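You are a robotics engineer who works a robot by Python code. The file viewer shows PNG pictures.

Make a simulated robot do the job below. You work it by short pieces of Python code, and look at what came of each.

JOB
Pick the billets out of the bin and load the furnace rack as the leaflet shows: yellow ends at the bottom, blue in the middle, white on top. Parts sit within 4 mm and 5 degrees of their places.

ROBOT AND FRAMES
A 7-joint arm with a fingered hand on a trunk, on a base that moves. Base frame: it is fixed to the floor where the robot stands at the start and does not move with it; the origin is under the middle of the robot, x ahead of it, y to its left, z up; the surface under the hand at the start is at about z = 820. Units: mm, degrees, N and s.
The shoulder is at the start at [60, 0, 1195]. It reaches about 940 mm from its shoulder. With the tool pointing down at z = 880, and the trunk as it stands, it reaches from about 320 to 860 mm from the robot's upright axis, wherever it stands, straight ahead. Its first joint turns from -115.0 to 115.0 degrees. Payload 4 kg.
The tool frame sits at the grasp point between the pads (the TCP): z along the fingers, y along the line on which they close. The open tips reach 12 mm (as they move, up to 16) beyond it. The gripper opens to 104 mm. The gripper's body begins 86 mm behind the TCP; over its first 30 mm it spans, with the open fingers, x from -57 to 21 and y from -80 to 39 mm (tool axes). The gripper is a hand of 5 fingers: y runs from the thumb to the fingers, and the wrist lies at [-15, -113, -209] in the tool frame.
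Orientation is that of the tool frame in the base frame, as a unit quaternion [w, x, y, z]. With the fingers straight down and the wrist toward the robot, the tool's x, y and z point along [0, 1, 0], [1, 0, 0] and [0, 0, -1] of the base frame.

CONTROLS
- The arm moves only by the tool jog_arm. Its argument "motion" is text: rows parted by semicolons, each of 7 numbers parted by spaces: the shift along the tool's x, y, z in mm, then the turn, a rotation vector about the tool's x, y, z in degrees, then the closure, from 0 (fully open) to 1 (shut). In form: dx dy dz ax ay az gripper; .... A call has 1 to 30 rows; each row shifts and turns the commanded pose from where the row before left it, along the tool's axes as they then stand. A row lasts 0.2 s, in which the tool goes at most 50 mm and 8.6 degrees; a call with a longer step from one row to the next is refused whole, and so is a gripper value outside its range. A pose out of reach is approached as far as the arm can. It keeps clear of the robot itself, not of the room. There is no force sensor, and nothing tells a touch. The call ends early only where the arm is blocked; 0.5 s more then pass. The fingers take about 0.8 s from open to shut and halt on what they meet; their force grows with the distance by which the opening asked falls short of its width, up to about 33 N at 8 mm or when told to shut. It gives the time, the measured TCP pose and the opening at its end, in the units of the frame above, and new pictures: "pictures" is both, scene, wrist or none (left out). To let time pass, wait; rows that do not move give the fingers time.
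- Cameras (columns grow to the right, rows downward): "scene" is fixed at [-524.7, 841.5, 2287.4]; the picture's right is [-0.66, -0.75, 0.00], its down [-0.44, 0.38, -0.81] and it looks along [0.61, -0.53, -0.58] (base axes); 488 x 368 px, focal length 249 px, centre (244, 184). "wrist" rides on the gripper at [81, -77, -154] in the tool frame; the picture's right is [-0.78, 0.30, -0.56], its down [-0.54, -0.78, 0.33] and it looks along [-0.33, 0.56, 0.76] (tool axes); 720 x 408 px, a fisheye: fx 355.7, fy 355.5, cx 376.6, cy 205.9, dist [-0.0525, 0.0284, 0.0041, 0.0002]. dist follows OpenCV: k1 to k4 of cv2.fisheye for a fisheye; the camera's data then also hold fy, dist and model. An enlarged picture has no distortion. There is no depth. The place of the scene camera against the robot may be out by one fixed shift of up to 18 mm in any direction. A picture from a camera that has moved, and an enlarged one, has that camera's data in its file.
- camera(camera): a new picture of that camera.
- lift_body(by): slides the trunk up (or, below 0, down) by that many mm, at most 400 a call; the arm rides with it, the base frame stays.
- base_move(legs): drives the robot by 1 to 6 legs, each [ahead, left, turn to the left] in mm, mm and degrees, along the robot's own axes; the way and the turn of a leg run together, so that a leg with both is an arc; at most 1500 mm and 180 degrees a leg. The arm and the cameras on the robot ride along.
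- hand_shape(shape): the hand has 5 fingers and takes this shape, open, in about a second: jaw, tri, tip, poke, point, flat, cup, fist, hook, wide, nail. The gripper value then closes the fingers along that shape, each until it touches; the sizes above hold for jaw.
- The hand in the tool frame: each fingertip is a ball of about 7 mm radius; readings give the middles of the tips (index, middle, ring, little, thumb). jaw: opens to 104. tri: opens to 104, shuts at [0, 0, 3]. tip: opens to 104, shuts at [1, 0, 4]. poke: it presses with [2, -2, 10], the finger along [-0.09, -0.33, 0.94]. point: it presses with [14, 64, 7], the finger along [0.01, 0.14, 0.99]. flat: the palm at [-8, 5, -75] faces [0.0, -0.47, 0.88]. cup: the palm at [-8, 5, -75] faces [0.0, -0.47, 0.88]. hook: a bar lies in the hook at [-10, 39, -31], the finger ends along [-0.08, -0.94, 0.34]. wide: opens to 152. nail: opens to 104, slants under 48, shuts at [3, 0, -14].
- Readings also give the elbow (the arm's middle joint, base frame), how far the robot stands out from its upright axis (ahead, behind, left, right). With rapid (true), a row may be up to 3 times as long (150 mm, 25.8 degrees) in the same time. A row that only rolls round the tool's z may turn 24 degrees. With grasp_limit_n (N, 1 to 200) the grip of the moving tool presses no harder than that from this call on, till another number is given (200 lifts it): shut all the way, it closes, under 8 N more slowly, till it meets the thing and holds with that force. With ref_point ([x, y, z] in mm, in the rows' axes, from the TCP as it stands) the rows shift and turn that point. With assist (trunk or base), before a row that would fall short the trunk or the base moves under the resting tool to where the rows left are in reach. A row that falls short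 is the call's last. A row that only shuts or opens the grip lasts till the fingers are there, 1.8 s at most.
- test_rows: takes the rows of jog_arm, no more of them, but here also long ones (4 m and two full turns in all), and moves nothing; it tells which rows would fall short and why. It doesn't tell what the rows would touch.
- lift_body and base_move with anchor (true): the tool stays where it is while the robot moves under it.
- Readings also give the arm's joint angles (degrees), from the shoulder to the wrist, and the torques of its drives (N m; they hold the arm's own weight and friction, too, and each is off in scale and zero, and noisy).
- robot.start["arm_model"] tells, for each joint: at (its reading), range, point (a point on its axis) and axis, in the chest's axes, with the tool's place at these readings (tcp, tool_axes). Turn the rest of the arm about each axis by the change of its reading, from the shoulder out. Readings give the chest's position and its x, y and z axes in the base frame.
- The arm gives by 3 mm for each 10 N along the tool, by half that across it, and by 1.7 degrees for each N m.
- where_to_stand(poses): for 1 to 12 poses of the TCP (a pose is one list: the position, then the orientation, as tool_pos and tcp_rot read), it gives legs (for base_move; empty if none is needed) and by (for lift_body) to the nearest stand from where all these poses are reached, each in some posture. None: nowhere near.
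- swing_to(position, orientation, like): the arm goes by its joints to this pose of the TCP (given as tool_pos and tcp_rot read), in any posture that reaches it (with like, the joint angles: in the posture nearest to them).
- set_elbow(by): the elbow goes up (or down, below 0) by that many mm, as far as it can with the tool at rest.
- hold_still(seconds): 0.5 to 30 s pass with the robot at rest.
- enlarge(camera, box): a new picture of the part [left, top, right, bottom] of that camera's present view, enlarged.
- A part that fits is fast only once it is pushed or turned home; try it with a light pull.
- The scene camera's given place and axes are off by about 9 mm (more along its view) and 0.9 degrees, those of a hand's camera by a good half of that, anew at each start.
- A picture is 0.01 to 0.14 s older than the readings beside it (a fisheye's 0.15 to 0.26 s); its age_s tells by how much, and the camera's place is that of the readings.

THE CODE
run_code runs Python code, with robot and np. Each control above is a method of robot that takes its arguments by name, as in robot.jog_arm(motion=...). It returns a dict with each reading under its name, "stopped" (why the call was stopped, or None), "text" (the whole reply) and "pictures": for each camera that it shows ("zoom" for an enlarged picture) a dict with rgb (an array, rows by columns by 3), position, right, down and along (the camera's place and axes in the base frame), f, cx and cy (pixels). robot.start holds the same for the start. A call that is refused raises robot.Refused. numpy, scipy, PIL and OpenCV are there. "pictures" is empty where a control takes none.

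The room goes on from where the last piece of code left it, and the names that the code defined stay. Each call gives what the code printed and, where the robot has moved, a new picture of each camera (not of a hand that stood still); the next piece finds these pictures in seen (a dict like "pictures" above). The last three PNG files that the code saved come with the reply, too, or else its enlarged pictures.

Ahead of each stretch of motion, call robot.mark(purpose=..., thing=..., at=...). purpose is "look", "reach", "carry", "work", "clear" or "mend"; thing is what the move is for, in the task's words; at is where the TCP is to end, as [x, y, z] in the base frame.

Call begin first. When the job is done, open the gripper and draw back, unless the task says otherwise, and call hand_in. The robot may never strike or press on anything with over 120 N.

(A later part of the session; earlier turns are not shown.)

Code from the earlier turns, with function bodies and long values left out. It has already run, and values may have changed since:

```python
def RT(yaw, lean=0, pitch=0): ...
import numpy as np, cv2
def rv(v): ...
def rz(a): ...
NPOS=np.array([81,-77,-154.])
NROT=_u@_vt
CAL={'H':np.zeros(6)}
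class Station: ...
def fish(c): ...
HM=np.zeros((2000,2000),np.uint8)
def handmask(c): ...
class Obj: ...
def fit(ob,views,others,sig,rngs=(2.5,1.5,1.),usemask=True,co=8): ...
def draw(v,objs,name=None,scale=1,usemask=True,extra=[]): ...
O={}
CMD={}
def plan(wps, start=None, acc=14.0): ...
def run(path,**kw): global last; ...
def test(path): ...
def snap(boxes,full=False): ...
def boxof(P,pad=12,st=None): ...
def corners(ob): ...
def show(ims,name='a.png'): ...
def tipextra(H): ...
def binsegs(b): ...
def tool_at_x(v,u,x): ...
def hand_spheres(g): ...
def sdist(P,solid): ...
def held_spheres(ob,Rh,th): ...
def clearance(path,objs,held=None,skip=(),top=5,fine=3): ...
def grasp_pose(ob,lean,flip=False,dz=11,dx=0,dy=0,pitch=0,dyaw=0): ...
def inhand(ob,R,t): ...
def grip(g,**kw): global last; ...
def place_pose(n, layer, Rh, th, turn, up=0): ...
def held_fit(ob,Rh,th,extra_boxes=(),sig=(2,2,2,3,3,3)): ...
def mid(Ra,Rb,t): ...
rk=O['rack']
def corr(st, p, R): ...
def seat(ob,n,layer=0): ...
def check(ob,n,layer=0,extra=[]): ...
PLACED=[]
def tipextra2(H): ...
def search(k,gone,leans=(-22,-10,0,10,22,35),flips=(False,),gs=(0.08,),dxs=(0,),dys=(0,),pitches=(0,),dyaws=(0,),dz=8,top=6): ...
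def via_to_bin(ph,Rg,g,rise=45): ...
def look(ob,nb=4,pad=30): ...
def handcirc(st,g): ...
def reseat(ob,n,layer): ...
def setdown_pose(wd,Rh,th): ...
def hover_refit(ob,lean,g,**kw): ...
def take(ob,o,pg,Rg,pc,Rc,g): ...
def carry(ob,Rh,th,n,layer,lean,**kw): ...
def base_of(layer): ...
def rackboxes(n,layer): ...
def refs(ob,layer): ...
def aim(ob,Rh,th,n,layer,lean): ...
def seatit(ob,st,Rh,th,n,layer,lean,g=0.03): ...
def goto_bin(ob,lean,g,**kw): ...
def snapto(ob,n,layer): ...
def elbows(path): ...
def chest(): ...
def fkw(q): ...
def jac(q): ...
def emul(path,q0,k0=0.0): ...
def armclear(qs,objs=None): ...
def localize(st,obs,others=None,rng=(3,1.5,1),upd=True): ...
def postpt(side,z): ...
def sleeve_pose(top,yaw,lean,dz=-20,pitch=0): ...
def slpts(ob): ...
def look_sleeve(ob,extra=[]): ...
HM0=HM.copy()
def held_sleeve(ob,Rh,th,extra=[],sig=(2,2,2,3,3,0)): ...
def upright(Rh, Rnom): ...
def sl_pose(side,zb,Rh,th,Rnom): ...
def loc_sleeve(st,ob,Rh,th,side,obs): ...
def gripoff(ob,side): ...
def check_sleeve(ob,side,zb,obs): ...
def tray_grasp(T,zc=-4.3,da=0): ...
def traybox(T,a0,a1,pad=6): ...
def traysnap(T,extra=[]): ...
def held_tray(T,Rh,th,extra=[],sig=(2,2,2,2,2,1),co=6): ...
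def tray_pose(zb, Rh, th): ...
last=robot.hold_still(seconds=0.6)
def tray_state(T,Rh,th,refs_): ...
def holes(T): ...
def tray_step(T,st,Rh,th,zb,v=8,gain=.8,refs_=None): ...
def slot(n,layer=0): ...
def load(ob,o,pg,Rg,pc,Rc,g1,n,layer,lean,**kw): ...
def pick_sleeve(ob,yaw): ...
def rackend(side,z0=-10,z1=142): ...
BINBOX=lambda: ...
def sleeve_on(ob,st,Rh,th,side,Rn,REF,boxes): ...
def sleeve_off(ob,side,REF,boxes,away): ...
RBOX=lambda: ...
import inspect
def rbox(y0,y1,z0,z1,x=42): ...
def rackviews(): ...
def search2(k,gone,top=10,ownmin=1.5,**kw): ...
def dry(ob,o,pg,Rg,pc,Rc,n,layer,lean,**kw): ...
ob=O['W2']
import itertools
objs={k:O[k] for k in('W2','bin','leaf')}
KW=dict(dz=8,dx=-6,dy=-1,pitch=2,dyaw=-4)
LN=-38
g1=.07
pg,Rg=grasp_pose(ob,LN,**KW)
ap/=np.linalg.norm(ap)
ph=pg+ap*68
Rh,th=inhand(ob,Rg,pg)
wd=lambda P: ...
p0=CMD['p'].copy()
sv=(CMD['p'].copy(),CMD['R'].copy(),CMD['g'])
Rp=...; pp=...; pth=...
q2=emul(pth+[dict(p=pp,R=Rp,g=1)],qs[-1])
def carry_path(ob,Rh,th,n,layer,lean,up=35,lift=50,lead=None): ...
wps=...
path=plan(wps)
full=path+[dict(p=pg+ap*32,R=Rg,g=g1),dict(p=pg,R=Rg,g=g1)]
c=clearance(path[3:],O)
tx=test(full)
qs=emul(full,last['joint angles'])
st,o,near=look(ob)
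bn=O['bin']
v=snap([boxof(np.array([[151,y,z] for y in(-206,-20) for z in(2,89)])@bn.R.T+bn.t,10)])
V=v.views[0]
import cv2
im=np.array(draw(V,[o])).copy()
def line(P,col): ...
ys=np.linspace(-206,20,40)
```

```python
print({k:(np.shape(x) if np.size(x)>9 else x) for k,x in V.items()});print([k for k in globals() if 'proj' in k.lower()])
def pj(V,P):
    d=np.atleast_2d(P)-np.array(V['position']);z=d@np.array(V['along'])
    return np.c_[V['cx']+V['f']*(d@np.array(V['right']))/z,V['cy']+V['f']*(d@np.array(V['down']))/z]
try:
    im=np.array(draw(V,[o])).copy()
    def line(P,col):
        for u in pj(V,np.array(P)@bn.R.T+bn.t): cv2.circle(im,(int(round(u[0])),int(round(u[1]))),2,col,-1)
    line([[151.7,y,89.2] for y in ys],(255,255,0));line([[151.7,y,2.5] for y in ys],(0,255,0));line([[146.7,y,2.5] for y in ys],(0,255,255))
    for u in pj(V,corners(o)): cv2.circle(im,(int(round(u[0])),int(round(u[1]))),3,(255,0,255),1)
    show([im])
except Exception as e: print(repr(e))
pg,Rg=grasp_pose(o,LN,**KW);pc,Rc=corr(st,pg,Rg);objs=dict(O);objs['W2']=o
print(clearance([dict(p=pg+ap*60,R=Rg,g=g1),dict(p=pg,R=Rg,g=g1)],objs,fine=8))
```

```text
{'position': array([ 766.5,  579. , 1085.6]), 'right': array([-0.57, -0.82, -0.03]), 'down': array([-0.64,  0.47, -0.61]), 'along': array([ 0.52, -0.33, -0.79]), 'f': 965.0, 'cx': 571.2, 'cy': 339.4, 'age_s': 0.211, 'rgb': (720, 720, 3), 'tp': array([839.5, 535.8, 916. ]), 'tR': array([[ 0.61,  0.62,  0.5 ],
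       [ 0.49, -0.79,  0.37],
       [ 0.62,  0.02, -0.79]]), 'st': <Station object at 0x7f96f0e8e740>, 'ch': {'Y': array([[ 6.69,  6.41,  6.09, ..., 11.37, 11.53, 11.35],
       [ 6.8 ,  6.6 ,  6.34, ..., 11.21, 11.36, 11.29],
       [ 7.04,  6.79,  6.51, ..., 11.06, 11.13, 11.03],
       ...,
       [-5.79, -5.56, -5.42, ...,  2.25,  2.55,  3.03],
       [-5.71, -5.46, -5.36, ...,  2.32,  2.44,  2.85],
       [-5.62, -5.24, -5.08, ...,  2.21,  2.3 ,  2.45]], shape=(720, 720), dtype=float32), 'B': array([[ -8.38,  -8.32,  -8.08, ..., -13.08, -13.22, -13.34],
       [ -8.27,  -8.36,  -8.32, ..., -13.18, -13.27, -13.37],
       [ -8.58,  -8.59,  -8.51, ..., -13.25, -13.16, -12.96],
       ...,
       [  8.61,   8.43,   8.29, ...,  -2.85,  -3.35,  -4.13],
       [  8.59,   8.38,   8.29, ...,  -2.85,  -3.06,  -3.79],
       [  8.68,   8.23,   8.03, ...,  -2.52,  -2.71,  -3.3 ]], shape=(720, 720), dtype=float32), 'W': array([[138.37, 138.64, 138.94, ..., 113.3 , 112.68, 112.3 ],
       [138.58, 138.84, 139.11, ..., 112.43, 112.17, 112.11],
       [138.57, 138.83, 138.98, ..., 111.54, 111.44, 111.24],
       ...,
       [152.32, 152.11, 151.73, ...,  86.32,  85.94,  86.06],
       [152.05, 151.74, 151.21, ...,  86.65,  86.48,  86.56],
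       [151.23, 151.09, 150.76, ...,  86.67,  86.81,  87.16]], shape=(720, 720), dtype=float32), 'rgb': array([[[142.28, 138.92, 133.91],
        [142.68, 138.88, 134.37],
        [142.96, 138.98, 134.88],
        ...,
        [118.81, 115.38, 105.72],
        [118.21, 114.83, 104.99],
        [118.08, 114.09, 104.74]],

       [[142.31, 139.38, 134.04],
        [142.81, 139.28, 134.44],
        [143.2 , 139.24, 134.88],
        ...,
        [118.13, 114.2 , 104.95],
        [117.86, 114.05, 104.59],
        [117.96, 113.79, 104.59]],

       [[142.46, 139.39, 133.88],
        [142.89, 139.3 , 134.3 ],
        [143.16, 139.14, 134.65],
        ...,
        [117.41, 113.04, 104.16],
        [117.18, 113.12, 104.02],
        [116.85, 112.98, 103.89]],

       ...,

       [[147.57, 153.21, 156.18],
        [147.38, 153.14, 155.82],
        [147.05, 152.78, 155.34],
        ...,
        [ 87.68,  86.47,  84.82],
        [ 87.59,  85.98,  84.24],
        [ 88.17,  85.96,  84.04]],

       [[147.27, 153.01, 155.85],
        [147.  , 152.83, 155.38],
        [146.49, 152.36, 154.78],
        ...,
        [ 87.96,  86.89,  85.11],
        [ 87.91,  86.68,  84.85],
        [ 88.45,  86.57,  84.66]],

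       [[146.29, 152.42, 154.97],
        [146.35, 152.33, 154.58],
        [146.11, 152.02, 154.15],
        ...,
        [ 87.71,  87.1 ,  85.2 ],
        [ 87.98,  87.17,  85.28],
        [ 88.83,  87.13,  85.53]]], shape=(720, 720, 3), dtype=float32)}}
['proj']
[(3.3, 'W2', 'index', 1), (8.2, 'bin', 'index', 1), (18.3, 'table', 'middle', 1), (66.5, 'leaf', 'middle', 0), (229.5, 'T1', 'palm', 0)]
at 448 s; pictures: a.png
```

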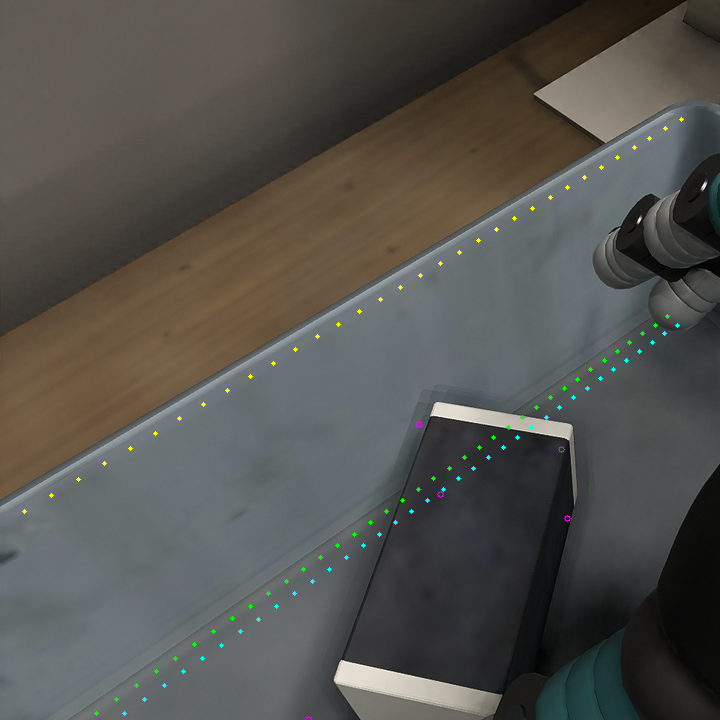

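```python
print(pc-CMD['p'])
run(plan([dict(p=pc+ap*34,R=Rc,g=g1,v=22,b=10),dict(p=pc,v=10)]));grip(1)
Rh0,th0=inhand(o,Rg,pg)
o2=o.copy();o2.R=rz(-3)@o.R;Rh,th=inhand(o2,Rg,pg)
st,Rh,th=held_fit(ob,Rh,th,sig=(2,2,2,2,2,3));print(ob.t,ob.yaw());show([draw(st.views[0],[ob])])
pth,pp,Rp=carry_path(ob,Rh,th,4,2,7,lift=60,lead=[-18,-4,0])
print(len(pth),clearance(pth[:5],O,held=(ob,Rh,th,.26)));print(clearance(pth[5:],O,held=(ob,Rh,th,.26)),wd(pth))
```

```text
[ 23.27  14.41 -62.27]
t 449.6 rows 7 pos [861.2, 551.4, 853.3] err [-1.4  2.3  1. ] [0.5 0.3 0.6] w 93.4 q [-55.3, 83.4, -48.5, 84.8, 5.0, -6.4, 118.3]
grip t 451.3 w 73.7 None [[9.4, 45.2, 3.8], [-8.1, 45.6, 4.5], [-24.8, -6.8, -62.2], [-36.1, -8.0, -66.3], [0.1, -43.1, 2.8]] [862.0, 553.0, 853.6]
held None
 in hand [-0.15  0.23 13.05] turn [-0.  0.  0.]
[868.56 556.33 842.95] -50.538155182571785
25 [(11.0, 'table', 'held', 0), (12.2, 'bin', 'held', 0), (18.2, 'bin', 'index', 0), (26.9, 'table', 'middle', 0), (81.6, 'leaf', 'middle', 4)]
[(22.4, 'W1', 'held', 14), (24.0, 'W5', 'held', 16), (24.8, 'T2', 'held', 19), (37.8, 'leaf', 'middle', 4), (38.8, 'rack', 'held', 19)] [513, 501, 490, 479, 467, 453, 431, 411, 397, 388, 384, 382, 382, 384, 391, 402, 418, 438, 461, 487, 515, 542, 556, 558, 558]
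at 451 s; pictures: scene, wrist, a.png
```

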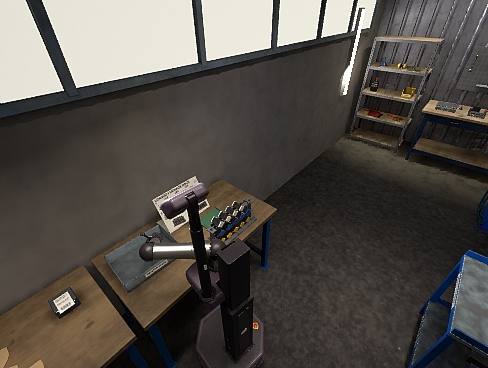

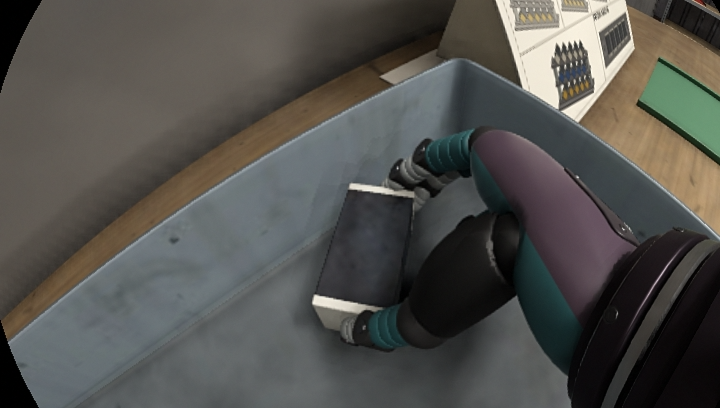

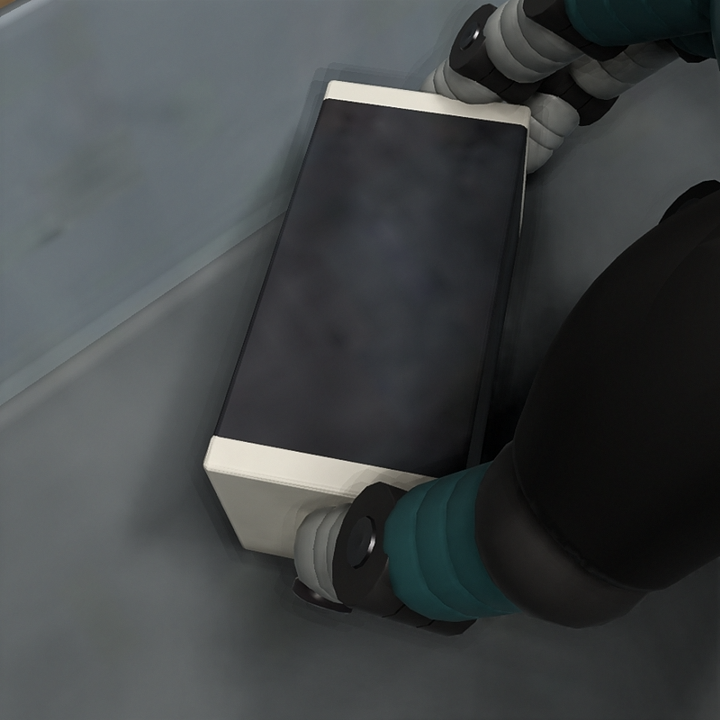

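```python
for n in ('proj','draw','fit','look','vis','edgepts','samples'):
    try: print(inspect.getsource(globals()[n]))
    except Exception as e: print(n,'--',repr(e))
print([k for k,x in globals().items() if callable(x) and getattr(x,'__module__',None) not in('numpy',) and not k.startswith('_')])
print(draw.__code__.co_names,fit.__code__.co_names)
print(ob.R,np.linalg.det(ob.R),ob.col,ob.kind)
```

```text
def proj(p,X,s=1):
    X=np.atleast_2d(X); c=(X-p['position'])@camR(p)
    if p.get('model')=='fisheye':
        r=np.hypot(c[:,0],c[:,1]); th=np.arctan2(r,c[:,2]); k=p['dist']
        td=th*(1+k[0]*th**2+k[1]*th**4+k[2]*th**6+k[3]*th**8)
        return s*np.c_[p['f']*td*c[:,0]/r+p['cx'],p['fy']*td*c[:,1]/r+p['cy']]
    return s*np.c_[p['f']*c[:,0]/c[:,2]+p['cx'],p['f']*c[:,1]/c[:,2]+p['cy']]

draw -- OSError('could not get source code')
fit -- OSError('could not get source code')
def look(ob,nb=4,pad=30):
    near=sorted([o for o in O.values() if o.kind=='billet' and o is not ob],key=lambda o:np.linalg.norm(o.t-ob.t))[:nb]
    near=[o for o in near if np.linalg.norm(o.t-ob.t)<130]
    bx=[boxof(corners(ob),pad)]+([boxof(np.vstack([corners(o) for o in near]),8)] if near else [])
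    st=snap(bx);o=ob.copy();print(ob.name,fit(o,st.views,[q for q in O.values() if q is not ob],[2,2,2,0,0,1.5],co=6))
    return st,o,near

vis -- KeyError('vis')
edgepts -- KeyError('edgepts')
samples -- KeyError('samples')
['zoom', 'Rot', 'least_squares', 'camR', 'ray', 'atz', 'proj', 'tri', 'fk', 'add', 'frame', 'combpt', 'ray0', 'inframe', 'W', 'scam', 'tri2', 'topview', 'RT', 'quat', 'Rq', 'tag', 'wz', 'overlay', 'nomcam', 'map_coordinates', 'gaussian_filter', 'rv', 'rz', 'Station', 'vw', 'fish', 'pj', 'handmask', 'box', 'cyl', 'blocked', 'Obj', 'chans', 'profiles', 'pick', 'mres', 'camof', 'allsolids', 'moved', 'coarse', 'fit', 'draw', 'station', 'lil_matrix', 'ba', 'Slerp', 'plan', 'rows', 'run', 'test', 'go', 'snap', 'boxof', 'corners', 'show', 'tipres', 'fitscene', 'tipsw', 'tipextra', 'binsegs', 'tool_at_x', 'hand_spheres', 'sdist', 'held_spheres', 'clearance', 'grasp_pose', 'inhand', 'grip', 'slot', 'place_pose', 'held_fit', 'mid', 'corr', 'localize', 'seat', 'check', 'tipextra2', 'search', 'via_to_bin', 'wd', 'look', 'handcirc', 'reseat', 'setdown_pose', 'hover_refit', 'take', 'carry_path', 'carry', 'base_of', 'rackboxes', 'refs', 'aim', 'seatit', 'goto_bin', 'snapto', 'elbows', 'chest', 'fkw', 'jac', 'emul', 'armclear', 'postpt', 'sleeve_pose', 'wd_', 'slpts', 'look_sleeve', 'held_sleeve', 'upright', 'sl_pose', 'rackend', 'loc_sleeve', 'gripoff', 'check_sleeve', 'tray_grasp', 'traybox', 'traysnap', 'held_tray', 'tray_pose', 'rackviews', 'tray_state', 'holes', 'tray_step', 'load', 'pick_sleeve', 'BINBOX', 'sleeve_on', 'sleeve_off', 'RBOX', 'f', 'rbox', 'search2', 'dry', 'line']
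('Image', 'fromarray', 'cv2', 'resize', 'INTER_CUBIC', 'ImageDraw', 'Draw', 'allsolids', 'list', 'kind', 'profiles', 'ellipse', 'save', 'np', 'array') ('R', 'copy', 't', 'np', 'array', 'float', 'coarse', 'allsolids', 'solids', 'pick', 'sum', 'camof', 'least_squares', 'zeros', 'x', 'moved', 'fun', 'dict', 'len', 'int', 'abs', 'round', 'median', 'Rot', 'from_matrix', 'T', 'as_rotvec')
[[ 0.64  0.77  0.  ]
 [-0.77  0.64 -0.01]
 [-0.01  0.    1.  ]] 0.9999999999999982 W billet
at 451 s; pictures: none, as the robot has not moved
```

```python
import types,dis,linecache
def names(co):
    s=set(co.co_names)
    for c_ in co.co_consts:
        if isinstance(c_,types.CodeType): s|=names(c_)
    return s
fs={k:x for k,x in globals().items() if isinstance(x,types.FunctionType)}
for cls in (Station,Obj):
    for k,x in vars(cls).items():
        if isinstance(x,types.FunctionType): fs[cls.__name__+'.'+k]=x
for nm in ('pj','wd','line','ap','V','v','ys','bn','KW','LN','res','ex'):
    print(nm,[k for k,x in fs.items() if nm in names(x.__code__)])
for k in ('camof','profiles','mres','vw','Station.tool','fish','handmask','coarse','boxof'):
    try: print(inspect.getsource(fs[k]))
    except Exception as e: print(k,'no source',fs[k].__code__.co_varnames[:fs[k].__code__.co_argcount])
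def brief(f):
    out=[]
    for i in dis.get_instructions(f):
        if i.opname in('RESUME','PUSH_NULL','CACHE','NOT_TAKEN'): continue
        out.append(('\n' if i.starts_line else '')+(i.argrepr if i.opname.startswith('LOAD') else i.opname.lower()+':'+str(i.argrepr or i.arg or '')))
    print(' '.join(out))
for k in ('camof','mres'): print('==',k);brief(fs[k])
```

```text
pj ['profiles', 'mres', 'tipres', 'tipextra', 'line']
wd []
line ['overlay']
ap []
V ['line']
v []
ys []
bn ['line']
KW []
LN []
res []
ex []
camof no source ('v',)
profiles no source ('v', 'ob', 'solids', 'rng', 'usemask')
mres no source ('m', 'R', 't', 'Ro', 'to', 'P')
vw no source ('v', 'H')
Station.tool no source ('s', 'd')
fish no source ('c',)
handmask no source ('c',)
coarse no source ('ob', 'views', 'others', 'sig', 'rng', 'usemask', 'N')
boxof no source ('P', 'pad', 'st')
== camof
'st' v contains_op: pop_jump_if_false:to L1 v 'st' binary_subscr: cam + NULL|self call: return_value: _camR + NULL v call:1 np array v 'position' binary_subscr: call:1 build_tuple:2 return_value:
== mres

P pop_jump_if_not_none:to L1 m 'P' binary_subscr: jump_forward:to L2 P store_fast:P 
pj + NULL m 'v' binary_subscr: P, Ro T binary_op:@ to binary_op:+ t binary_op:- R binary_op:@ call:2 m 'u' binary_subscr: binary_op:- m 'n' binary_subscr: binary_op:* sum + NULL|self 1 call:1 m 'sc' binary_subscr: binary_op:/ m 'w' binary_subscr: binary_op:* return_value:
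at 451 s; pictures: none, as the robot has not moved
```

```python
import gc
print([x for x in gc.get_objects() if isinstance(x,types.FunctionType) and x.__name__=='pj'])
for k in ('fish','vw','Station.cam','tipres'):
    if k in fs: print('==',k);brief(fs[k])
print(CAL)
def pj(v,c):
    if v.get('model')=='fisheye': return fish(c)
    return np.stack([v['f']*c[...,0]/c[...,2]+v['cx'],v['f']*c[...,1]/c[...,2]+v['cy']],-1)
q=o.copy();print('check against hover fit',fit(q,v.views,[a for k,a in O.items() if k!='W2'],[2,2,2,0,0,1.5],co=6))
brief(fs['profiles'])
```

```text
[<function pj at 0x7f96f0f00680>, <function pj at 0x7f96f0e99760>]
== fish

np hypot c None None build_slice:2 0 build_tuple:2 binary_subscr: c None None build_slice:2 1 build_tuple:2 binary_subscr: call:2 1e-09 binary_op:+ store_fast:r np arctan2 r, c None None build_slice:2 2 build_tuple:2 binary_subscr: call:2 store_fast:th KD store_fast:k 
th 1 k 0 binary_subscr: th 2 binary_op:** binary_op:* binary_op:+ k 1 binary_subscr: th 4 binary_op:** binary_op:* binary_op:+ k 2 binary_subscr: th 6 binary_op:** binary_op:* binary_op:+ k 3 binary_subscr: th 8 binary_op:** binary_op:* binary_op:+ binary_op:* store_fast:td 
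np c_ 355.7 td binary_op:* c None None build_slice:2 0 build_tuple:2 binary_subscr: binary_op:* r binary_op:/ 376.6 binary_op:+ 355.5 td binary_op:* c None None build_slice:2 1 build_tuple:2 binary_subscr: binary_op:* r binary_op:/ 205.9 binary_op:+ build_tuple:2 binary_subscr: return_value:
== vw

'st' v contains_op:1 pop_jump_if_false:to L1 v return_value: 
v 'st' binary_subscr: cam + NULL|self H call:1 unpack_sequence:2 store_fast_store_fast:R, t dict + NULL v call:1 store_fast_load_fast:w, t w 'position' store_subscr: R T unpack_sequence:3 w 'right' store_subscr: w 'down' store_subscr: w 'along' store_subscr: w return_value:
== Station.cam

H pop_jump_if_not_none:to L1 CAL 'H' binary_subscr: jump_forward:to L2 H store_fast:H 
s tool + NULL|self d call:1 unpack_sequence:2 store_fast_store_fast:R, t R rv + NULL H 3 None binary_slice: call:1 binary_op:@ NROT binary_op:@ t, R NPOS H None 3 binary_slice: binary_op:+ binary_op:@ binary_op:+ build_tuple:2 return_value:
== tipres

np r_ h CAL 'H' binary_subscr: 3 None binary_slice: build_tuple:2 binary_subscr: store_fast:H rv + NULL H 3 None binary_slice: call:1 NROT binary_op:@ store_fast:Rc build_list: store_fast:out 
f1 (170, 402) 0 build_tuple:3 f1 (322, 517) 1 build_tuple:3 f2 (265, 410) 4 build_tuple:3 build_tuple:3 get_iter: for_iter:to L2 unpack_sequence:3 store_fast_store_fast:v, u store_fast:i 
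out list + NULL pj + NULL v tips i binary_subscr: NPOS binary_op:- H None 3 binary_slice: binary_op:- Rc binary_op:@ None binary_subscr: call:2 0 binary_subscr: u binary_op:- call:1 binary_op:+= store_fast:out jump_backward:to L1 
end_for: pop_top: 
np array + NULL|self out call:1 return_value:
{'H': array([ 1.38, -8.62, -1.44, -0.08,  0.25,  0.14])}
check against hover fit {'n': 51, 'tot': 51, 'inl': 51, 'med': 0.09, 'dt': array([-0. ,  0.1,  0.1]), 'dr': array([-0. ,  0. ,  0.1])}

make_cell:ch make_cell:gr make_cell:n make_cell:samp make_cell:sc make_cell:ss make_cell:tg make_cell:u 
'st' v contains_op: pop_jump_if_false:to L1 v 'st' binary_subscr: cam + NULL|self call: jump_forward:to L2 _camR + NULL v call:1 np array v 'position' binary_subscr: call:1 build_tuple:2 unpack_sequence:2 store_fast_store_fast:R, t 
ob R T t, ob t binary_op:- binary_op:@ store_fast_load_fast:o, ob edges + NULL|self o call:1 unpack_sequence:4 store_fast_store_fast:P, T store_fast_store_fast:I, Y 
len + NULL P call:1 0 compare_op:bool(==) pop_jump_if_false:to L3 return_const:None 
P, ob R T binary_op:@ ob t binary_op:+ store_fast_load_fast:Pw, Pw t binary_op:- R binary_op:@ store_fast_load_fast:c, c None None build_slice:2 2 build_tuple:2 binary_subscr: 20 compare_op:> store_fast:ok 20 c, ok unary_invert: 2 build_tuple:2 store_subscr: 
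pj + NULL v, c call:2 store_deref:u v 'rgb' binary_subscr: shape None 2 binary_slice: unpack_sequence:2 store_fast:h store_fast:w 
ok u None None build_slice:2 0 build_tuple:2 binary_subscr: 4 compare_op:> u None None build_slice:2 0 build_tuple:2 binary_subscr: w 4 binary_op:- compare_op:< binary_op:& u None None build_slice:2 1 build_tuple:2 binary_subscr: 4 compare_op:> binary_op:& u None None build_slice:2 1 build_tuple:2 binary_subscr: h 4 binary_op:- compare_op:< binary_op:& binary_op:&= store_fast:ok 
'st' v contains_op: pop_jump_if_false:to L4 usemask to_bool: pop_jump_if_false:to L4 ok handmask + NULL c call:1 unary_invert: binary_op:&= store_fast:ok 
ok sum + NULL|self call: 0 compare_op:bool(==) pop_jump_if_false:to L5 return_const:None 
blocked + NULL t, Pw ok binary_subscr: solids call:3 unary_invert: ok, ok store_subscr: 
ok sum + NULL|self call: 0 compare_op:bool(==) pop_jump_if_false:to L6 return_const:None 
np where ok call:1 0 binary_subscr: store_fast:idx c idx binary_subscr: store_fast:c u idx binary_subscr: store_deref:u T idx binary_subscr: ob R T binary_op:@ R binary_op:@ store_fast:Tc I idx binary_subscr: ob R T binary_op:@ R binary_op:@ store_fast:Ic 
pj + NULL v, c 0.1 Tc binary_op:* binary_op:+ call:2 u binary_op:- store_deref:tg tg np linalg norm + NULL|self tg 1 ('axis',) call_kw:2 None None build_slice:2 None build_tuple:2 binary_subscr: 1e-12 binary_op:+ binary_op:/= store_deref:tg np c_ tg None None build_slice:2 1 build_tuple:2 binary_subscr: unary_negative: tg None None build_slice:2 0 build_tuple:2 binary_subscr: build_tuple:2 binary_subscr: store_deref:n 
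n np where pj + NULL v, c 0.1 Ic binary_op:* binary_op:+ call:2 u binary_op:- n binary_op:* sum + NULL|self 1 call:1 0 compare_op:< -1 1 call:3 None None build_slice:2 None build_tuple:2 binary_subscr: binary_op:*= store_deref:n 
np cross Tc c call:2 store_fast:pr pr np linalg norm + NULL|self pr 1 ('axis',) call_kw:2 None None build_slice:2 None build_tuple:2 binary_subscr: binary_op:/= store_fast:pr 
np abs pj + NULL v, c 0.1 pr binary_op:* binary_op:+ call:2 u binary_op:- n binary_op:* sum + NULL|self 1 call:1 call:1 10 binary_op:* store_deref:sc 
np arange rng unary_negative: rng 1e-06 binary_op:+ 0.1 call:3 store_deref:ss np zeros len + NULL idx call:1 len + NULL ss call:1 build_tuple:2 call:1 store_fast:S chans + NULL v call:1 store_deref:ch 
n sc ss tg u build_tuple:5 <code object samp at 0x7f96f189f280, file "<string>", line 140> make_function: set_function_attribute:closure store_deref:samp 
samp build_tuple:1 <code object <lambda> at 0x7f96f1063930, file "<string>", line 143> make_function: set_function_attribute:closure store_deref:gr 
Y idx binary_subscr: store_fast:Yi 
ob kind 'billet' compare_op:bool(==) pop_jump_if_false:to L7 
np where Yi 1 compare_op:== None None build_slice:2 None build_tuple:2 binary_subscr: gr ch ob col binary_subscr: call:1 gr ch 'W' binary_subscr: call:1 unary_negative: 1.3 binary_op:* call:3 store_fast:S np maximum S 0 call:2 store_fast:S jump_forward:to L8 
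np sqrt sum + NULL ch gr build_tuple:2 <code object <genexpr> at 0x7f96f107ee50, file "<string>", line 147> make_function: set_function_attribute:closure range + NULL 3 call:1 get_iter: call: call:1 3 binary_op:/ call:1 1.5 binary_op:* store_fast:S 
dict + NULL v, ob o idx u n sc ss S P idx binary_subscr: c ('v', 'ob', 'o', 'idx', 'u', 'n', 'sc', 'ss', 'S', 'P', 'c') call_kw:11 return_value:
at 451 s; pictures: none, as the robot has not moved
```

```python
st,Rh,th=held_fit(ob,Rh,th,sig=(2,2,2,2,2,3));print(ob.t,ob.yaw());show([draw(st.views[0],[ob])])
print('tips in billet',((np.array(last['fingertips'])-th)@Rh).round(1)[[0,1,4]].tolist())
pth,pp,Rp=carry_path(ob,Rh,th,4,2,7,lift=60,lead=[-18,-4,0])
print(len(pth),clearance(pth[:5],O,held=(ob,Rh,th,.26)));print(clearance(pth[5:],O,held=(ob,Rh,th,.26)))
print(test(pth+[dict(p=pp,R=Rp,g=1)]).split('\n')[0]);q2=emul(pth+[dict(p=pp,R=Rp,g=1)],last['joint angles']);print(armclear(q2),np.round(q2[-1]))
```

```text
held {'n': 46, 'tot': 46, 'inl': 45, 'med': 0.09, 'dt': array([ 1.2, -1.3, -0.1]), 'dr': array([-0.6, -0. ,  3. ])}
 in hand [-0.07  1.98 13.27] turn [ 1.43 -0.31 -2.68]
[869.78 555.05 842.86] -47.55359466042797
tips in billet [[42.9, -2.4, 14.1], [42.3, -15.7, 2.7], [-45.6, -2.2, 7.5]]
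25 [(10.1, 'bin', 'held', 0), (10.5, 'table', 'held', 0), (18.2, 'bin', 'index', 0), (26.8, 'table', 'middle', 0), (81.7, 'leaf', 'middle', 4)]
[(22.4, 'W1', 'held', 14), (23.9, 'W5', 'held', 15), (24.8, 'T2', 'held', 19), (38.4, 'leaf', 'middle', 4), (38.8, 'rack', 'held', 19)]
every row is in reach
[(81, 'bin', 0), (111, 'plat', 0), (172, 'W5', 25)] [  68.   46.    1.   76. -129.  -50.   74.]
at 451 s; pictures: scene, wrist, a.png
```

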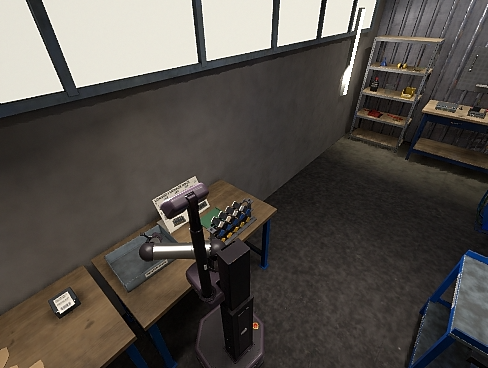

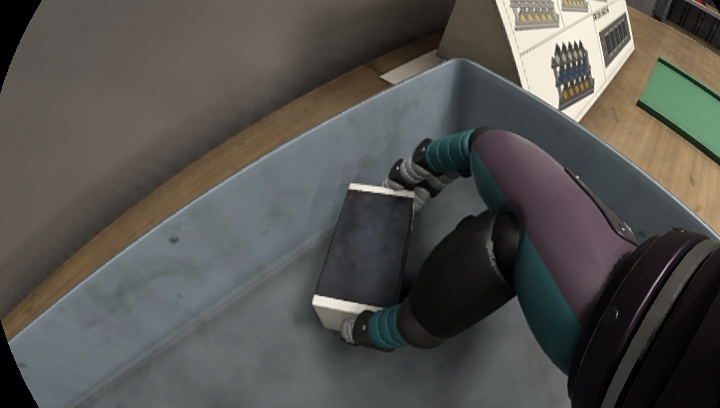

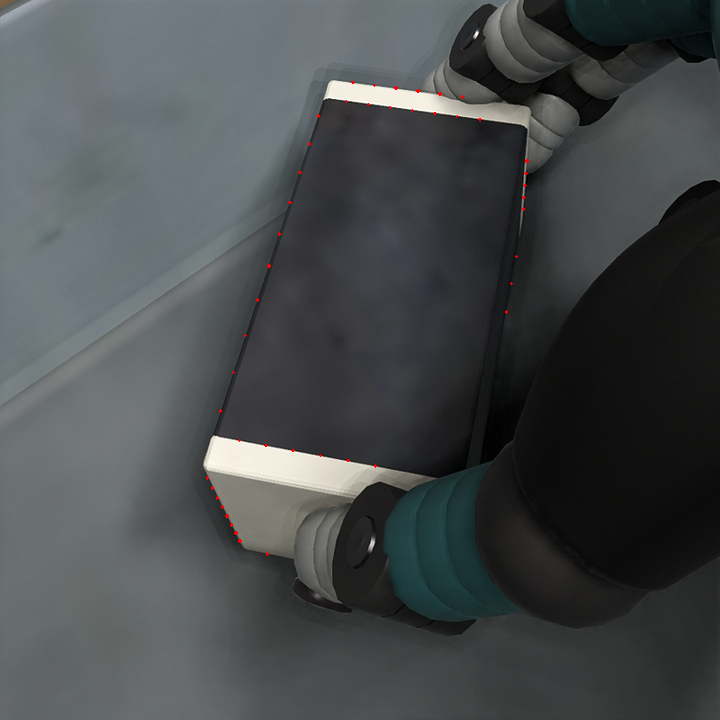

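```python
robot.mark(purpose='carry',thing='white billet',at=pp.round().tolist())
run(plan([dict(p=CMD['p']+[-12,-3,40],v=16)]))
st,Rh,th=held_fit(ob,Rh,th,sig=(2,2,2,3,3,3));show([draw(st.views[0],[ob])])
print('tips in billet',((np.array(last['fingertips'])-th)@Rh).round(1)[[0,1,4]].tolist())
```

```text
t 452.7 rows 4 pos [850.7, 547.4, 893.0] err [0.1 1.3 0.7] [0.4 0.4 0.4] w 74.2 q [-56.4, 76.3, -48.1, 90.7, 3.1, -6.8, 115.6]
held {'n': 43, 'tot': 43, 'inl': 42, 'med': 0.05, 'dt': array([-0.6, -0.9, -1.8]), 'dr': array([-2.5,  1.7,  0.4])}
 in hand [-2.04  2.33 14.1 ] turn [-0.51 -2.82 -0.94]
tips in billet [[41.9, -3.6, 13.9], [42.5, -15.7, 3.3], [-46.0, -2.1, 8.6]]
at 453 s; pictures: scene, wrist, a.png
```

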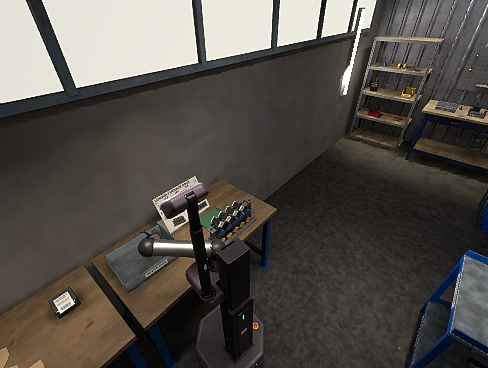

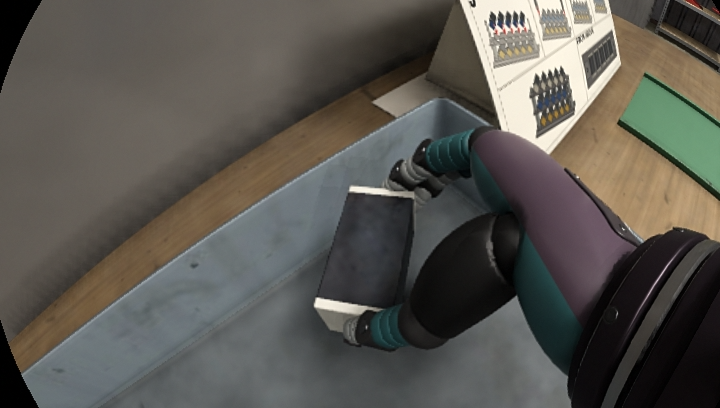

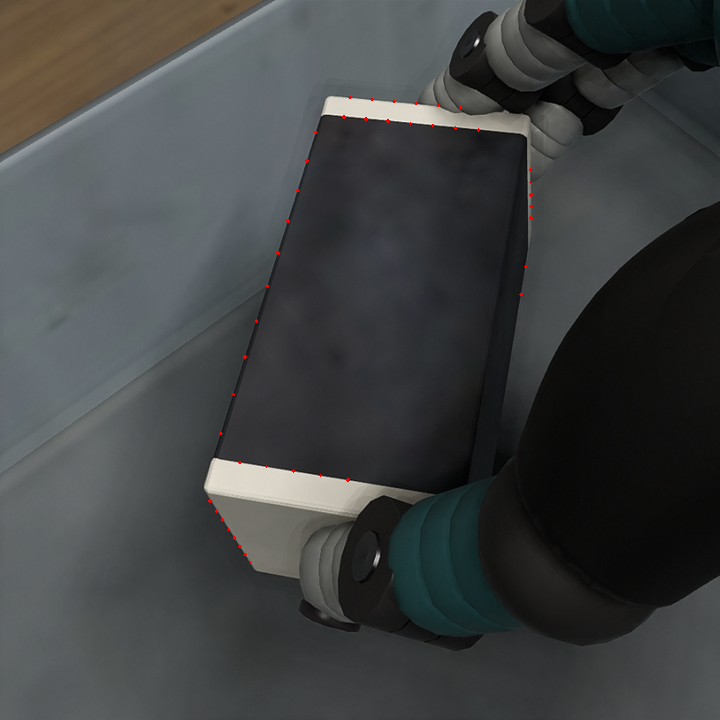

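```python
def carry_path(ob,Rh,th,n,layer,lean,up=35,lift=50,lead=None):
    pp,Rp,ln=place_pose(n,layer,Rh,th,lean);p0=CMD['p'].copy();zt=pp[2]+up+52
    w=[dict(p=p0+[-36,-17,1000-p0[2]],R=mid(CMD['R'],Rp,.15),b=60),
       dict(p=[752,360,zt-20],R=mid(CMD['R'],Rp,.68),b=100),dict(p=[pp[0]+20,pp[1]+15,zt-5],R=Rp,b=60),dict(p=pp+[0,0,up],R=Rp,v=32)]
    return plan(w),pp,Rp
pth,pp,Rp=carry_path(ob,Rh,th,4,2,7);c=clearance(pth[:5],O,held=(ob,Rh,th,.26));print(c);assert c[0][0]>10
th0=th.copy();carry(ob,Rh,th,4,2,7)
st,Rh,th=aim(ob,Rh,th,4,2,7);im0=draw(st.views[0],O.values());show([im0,draw(st.views[1],O.values())]);print(th-th0,st.d)
```

```text
[(22.3, 'bin', 'held', 0), (30.3, 'bin', 'index', 0), (46.6, 'table', 'held', 0), (52.0, 'leaf', 'middle', 4), (66.6, 'leaf', 'held', 4)]
path [(22.1, 'W1', 'held', 11), (23.8, 'W5', 'held', 12), (24.8, 'T2', 'held', 16), (38.4, 'leaf', 'middle', 1), (38.8, 'rack', 'held', 16)]
seat [(14.0, 'T2', 'thumb', 1), (30.0, 'W5', 'index', 1), (44.2, 'Sc', 'middle', 1), (51.3, 'rack', 'middle', 1), (58.7, 'B4', 'thumb', 1)]
every row is in reach
t 458.7 rows 22 pos [576.1, -128.6, 1084.5] err [ 4.2 -1.4 -2.2] [0.4 0.2 0. ] w 73.4 q [48.2, 48.0, -32.8, 73.3, -109.0, -67.4, 73.8]
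held {'n': 44, 'tot': 46, 'inl': 44, 'med': 0.08, 'dt': array([ 0. ,  1.3, -1.2]), 'dr': array([ 0.9, -0.4, -1.4])}
 in hand [-0.66  2.36 15.26] turn [-0.38  0.74  1.51]
loc [ 0.31 -2.22 -0.5   0.1   0.02  0.18] 378 0.09 {'B3': -0.0, 'B4': -0.0, 'W1': 0.0, 'W5': 0.0}
seat W2 across/along/up [ 4.4 -3.3 30.5] roll 1.3 yaw -1.2 pitch 0.3
[1.37 0.03 1.16] [ 0.31 -2.22 -0.5   0.1   0.02  0.18]
at 459 s; pictures: scene, wrist, a.png
```

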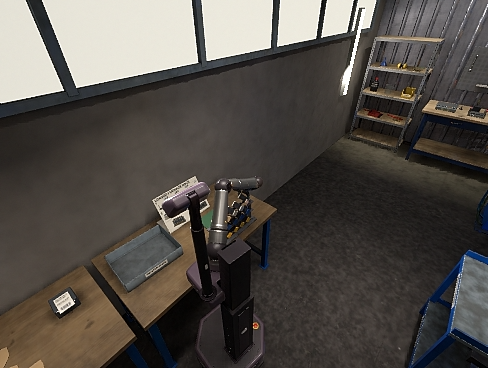

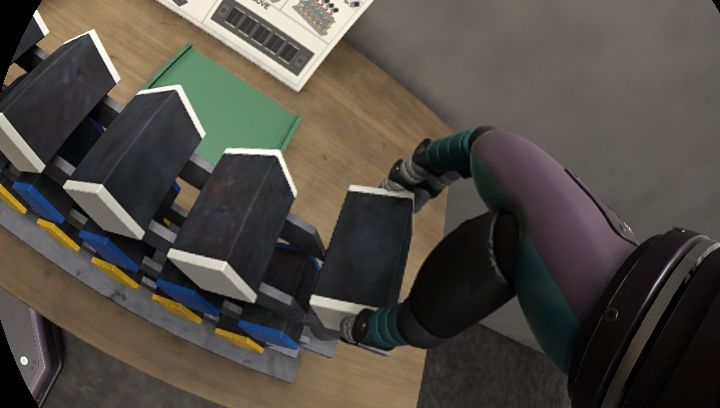

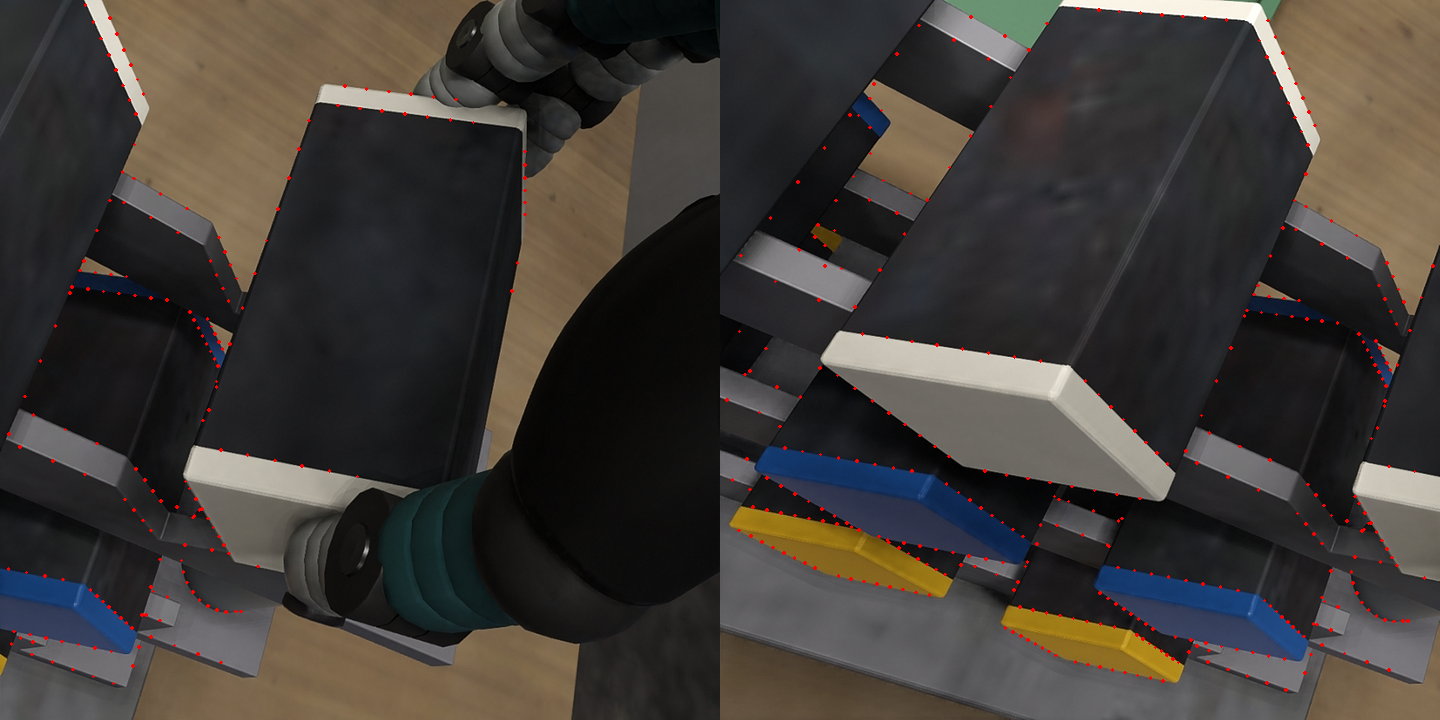

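```python
s_=seatit(ob,st,Rh,th,4,2,7,g=0.0);im1=draw(s_.views[0],O.values());show([im1,draw(s_.views[1],O.values())])
```

```text
lean 4.6
t 460.1 rows 5 pos [572.1, -125.9, 1056.0] err [ 5.  -1.6 -0.2] [0.4 0.1 0.3] w 73.4 q [48.4, 49.4, -31.9, 75.9, -107.2, -65.2, 68.2]
grip t 461.7 w 98.3 None [[8.8, 58.1, 3.3], [-9.0, 58.5, 3.7], [-24.8, -5.3, -56.8], [-37.4, -8.1, -61.4], [-0.8, -60.5, 0.9]] [571.8, -125.6, 1055.7]
loc [-0.56 -0.97 -0.01  0.13  0.03  0.08] 317 0.1 {'B2': 0.0, 'B3': 0.0, 'B4': 0.0, 'W1': -0.1, 'W5': -0.0}
{'n': 60, 'tot': 83, 'inl': 60, 'med': 0.03, 'dt': array([-0.1, -0.4, -0.4]), 'dr': array([-0.1, -0.1,  0.2])}
seat W2 across/along/up [-0.2 -0.4 -0.4] roll -0.1 yaw 0.2 pitch 0.1
at 462 s; pictures: scene, wrist, a.png
```

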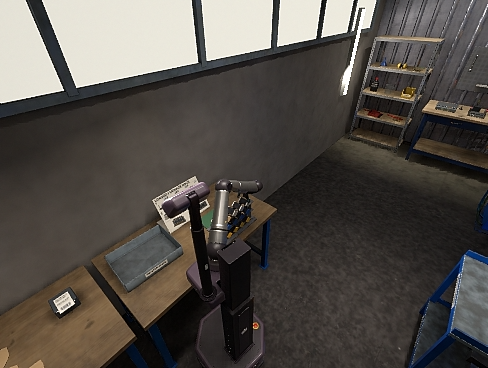

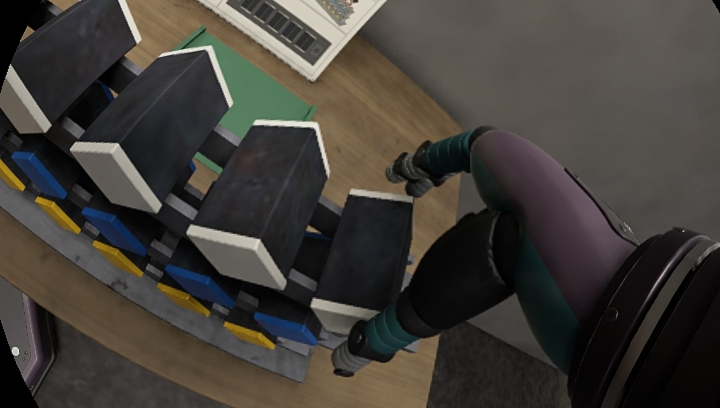

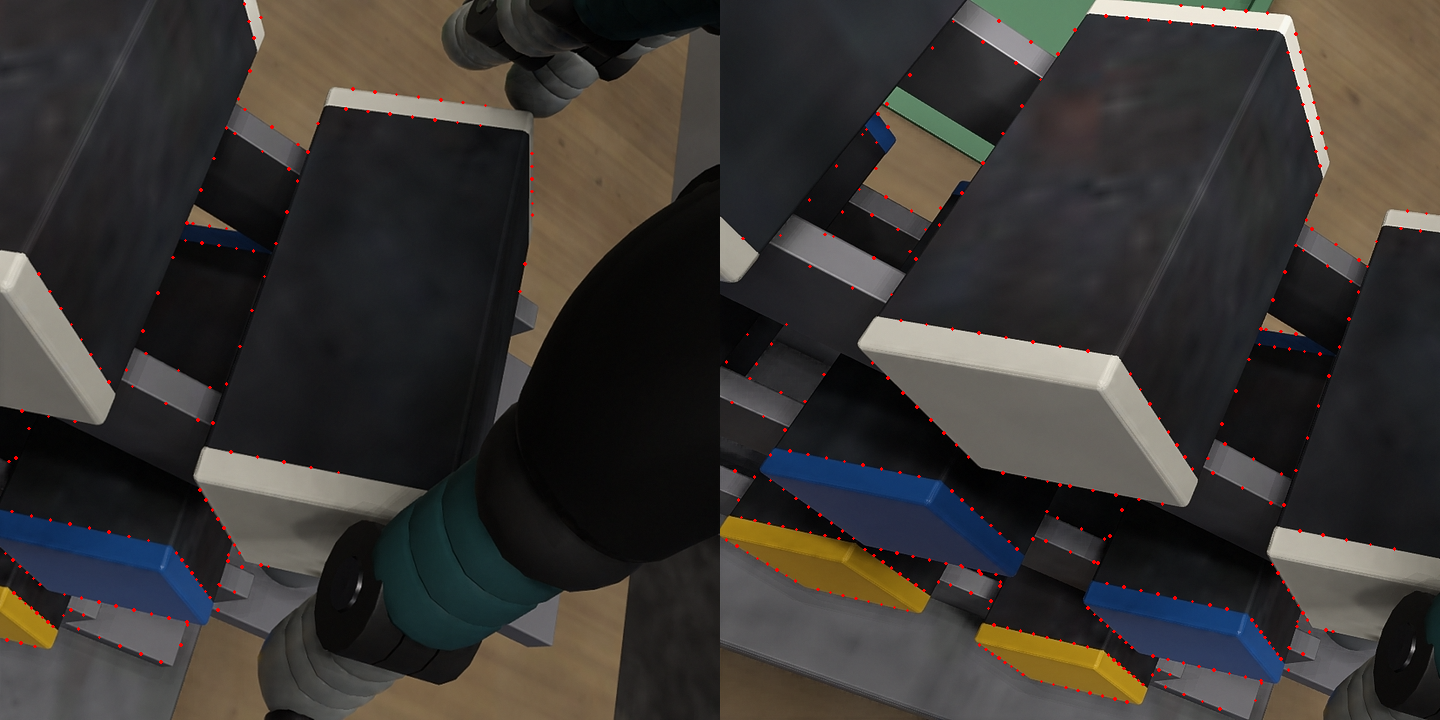

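```python
snapto(ob,4,2);HM[:]=HM0
pts=np.array([[x,y,z] for x in(-42,42) for y in np.linspace(-225,225,7) for z in(0,110,225)])@rk.R.T+rk.t
p0=CMD['p'].copy();out=[]
for x,y,z,yw,ln in itertools.product((440,480,520),(-170,-130,-90),(1140,1180),(-20,-5,10),(0,8,16)):
    p=np.array([x,y,z],float);R=RT(yw,ln);Rc_=R@rv(CAL['H'][3:])@NROT;tc=p+R@(NPOS+CAL['H'][:3]);cc=(pts-tc)@Rc_;u=fish(cc)
    ok=(u[:,0]>8)&(u[:,0]<712)&(u[:,1]>5)&(u[:,1]<403)&~handmask(cc)
    out.append((int(ok.sum()),-int(np.linalg.norm(p-p0)+2*abs(yw-10)+2*abs(ln-5)),x,y,z,yw,ln,wd([dict(p=p,R=R)])[0]))
out.sort(reverse=True);print(len(pts));print(*out[:12],sep='\n')
```

```text
42
(40, -142, 520, -130, 1180, 10, 0, 597)
(40, -150, 520, -170, 1180, 10, 0, 633)
(40, -161, 480, -130, 1180, 10, 0, 586)
(40, -168, 480, -170, 1180, 10, 0, 623)
(40, -191, 480, -130, 1180, -5, 0, 558)
(40, -220, 440, -90, 1180, -5, 0, 514)
(40, -223, 440, -170, 1180, -5, 0, 587)
(40, -250, 440, -90, 1180, -20, 0, 487)
(39, -116, 520, -170, 1140, 10, 0, 622)
(39, -142, 520, -90, 1180, 10, 8, 534)
(39, -157, 480, -130, 1180, 10, 8, 559)
(39, -161, 480, -90, 1180, 10, 8, 523)
at 462 s; pictures: none, as the robot has not moved
```

```python
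pe=np.array([490.,-130,1180]);Re=RT(8,0)
path=plan([dict(p=p0+[0,0,55],v=22,b=25),dict(p=pe,R=Re,g=0,v=40)])
c=clearance(path,O);print(c,clearance(path[3:],O));tx=test(path);print(tx.split('\n')[0]);qs=emul(path,last['joint angles']);print(armclear(qs))
assert c[0][0]>2 and tx.startswith('every row')
robot.mark(purpose='clear',thing='loaded furnace rack',at=pe.round().tolist());run(path)
st=snap([rbox(60,230,-10,228),rbox(-80,90,-10,228),rbox(-230,-50,-10,228)])
localize(st,[rk,O['T1'],O['T2']]+PLACED,rng=(4,2,1))
for L,row in enumerate((('Y1','Y3','Y4','Y2','Y5'),('B5','B1','B2','B3','B4'),('W4','W3','W1','W5','W2'))):
    for n,k in enumerate(row):
        q=O[k].copy();q.name=k;r_=fit(q,st.views,[a for kk,a in O.items() if kk!=k],(2,1.5,1.5,2,1.5,1.5),co=4);print(r_ and (r_['inl'],r_['n']),end=' ');seat(q,n,L)
for k in('T1','T2'):
    q=O[k].copy();r_=fit(q,st.views,[a for kk,a in O.items() if kk!=k],(2,2,2,1,1,1),co=4);print(k,r_['inl'],end=' ');holes(q)
show([draw(st.views[0],O.values()),draw(st.views[2],O.values())])
```

```text
[(4.7, 'W2', 'middle', 0), (28.6, 'T2', 'thumb', 0), (36.4, 'W5', 'index', 0), (59.3, 'rack', 'middle', 1), (60.0, 'Sc', 'middle', 0)] [(48.9, 'W2', 'middle', 0), (73.0, 'W5', 'index', 0), (80.3, 'T2', 'thumb', 0), (89.4, 'rack', 'thumb', 0), (110.2, 'Sc', 'thumb', 0)]
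every row is in reach
[(126, 'plat', 0), (182, 'W2', 0), (188, 'W5', 0)]
t 464.0 rows 8 pos [495.5, -130.0, 1180.4] err [5.5 0.  0.4] [0.1 0.3 0.4] w 98.3 q [53.9, 42.0, -37.1, 65.8, -119.1, -85.3, 78.8]
loc [ 0.07 -2.24 -0.54 -0.03 -0.3   0.19] 1874 0.19 {'Y1': 0.2, 'Y3': 0.4, 'Y4': 0.7, 'Y2': 0.5, 'Y5': 0.8, 'B5': 0.4, 'B1': 0.2, 'B2': 0.2, 'B3': 0.2, 'B4': 0.2, 'W4': -0.1, 'W3': -0.1, 'W1': -0.0, 'W5': -0.2, 'W2': -0.4}
(48, 61) seat Y1 across/along/up [ 0.1 -0.5  0.5] roll 0.9 yaw -0.2 pitch -0.5
(62, 74) seat Y3 across/along/up [ 0.7 -0.3  0. ] roll -0.7 yaw -0.2 pitch -0.3
(50, 60) seat Y4 across/along/up [ 0.6  0.1 -2. ] roll -0.4 yaw 0.0 pitch -0.4
(74, 74) seat Y2 across/along/up [ 0.6 -0.5 -2.3] roll -0.3 yaw -0.0 pitch -0.2
(65, 65) seat Y5 across/along/up [-1.1 -0.4 -0.4] roll 0.4 yaw 0.0 pitch -0.1
(51, 60) seat B5 across/along/up [ 0.4  1.  -1.6] roll -0.3 yaw -0.2 pitch -0.7
(73, 88) seat B1 across/along/up [ 0.2  0.6 -1.7] roll 0.3 yaw 0.2 pitch -0.6
(82, 99) seat B2 across/along/up [-0.2  0.  -0.8] roll -0.3 yaw 0.1 pitch -0.6
(82, 84) seat B3 across/along/up [ 0.1 -0.5 -3.4] roll -0.2 yaw 0.0 pitch -0.5
(95, 106) seat B4 across/along/up [ 1.1 -1.  -2.8] roll -0.5 yaw -0.1 pitch -0.1
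(72, 74) seat W4 across/along/up [-1.3  0.9 -0.3] roll 0.4 yaw 0.2 pitch 0.2
(127, 140) seat W3 across/along/up [-0.1  0.3 -0.1] roll 0.1 yaw 0.1 pitch 0.0
(181, 182) seat W1 across/along/up [ 1.   0.2 -0.6] roll 0.0 yaw 0.0 pitch 0.0
(219, 220) seat W5 across/along/up [ 1.1 -0.1 -1.2] roll 0.1 yaw -0.0 pitch 0.1
(115, 121) seat W2 across/along/up [ 0.3 -0.5 -1.6] roll 0.2 yaw 0.0 pitch 0.2
T1 89 holes vs posts: left [-1.1  0.8 75.8] right [ 1.   0.8 74.7]
T2 162 holes vs posts: left [ -0.2  -0.4 161.2] right [  1.3  -0.4 159.2]
at 464 s; pictures: scene, wrist, a.png
```

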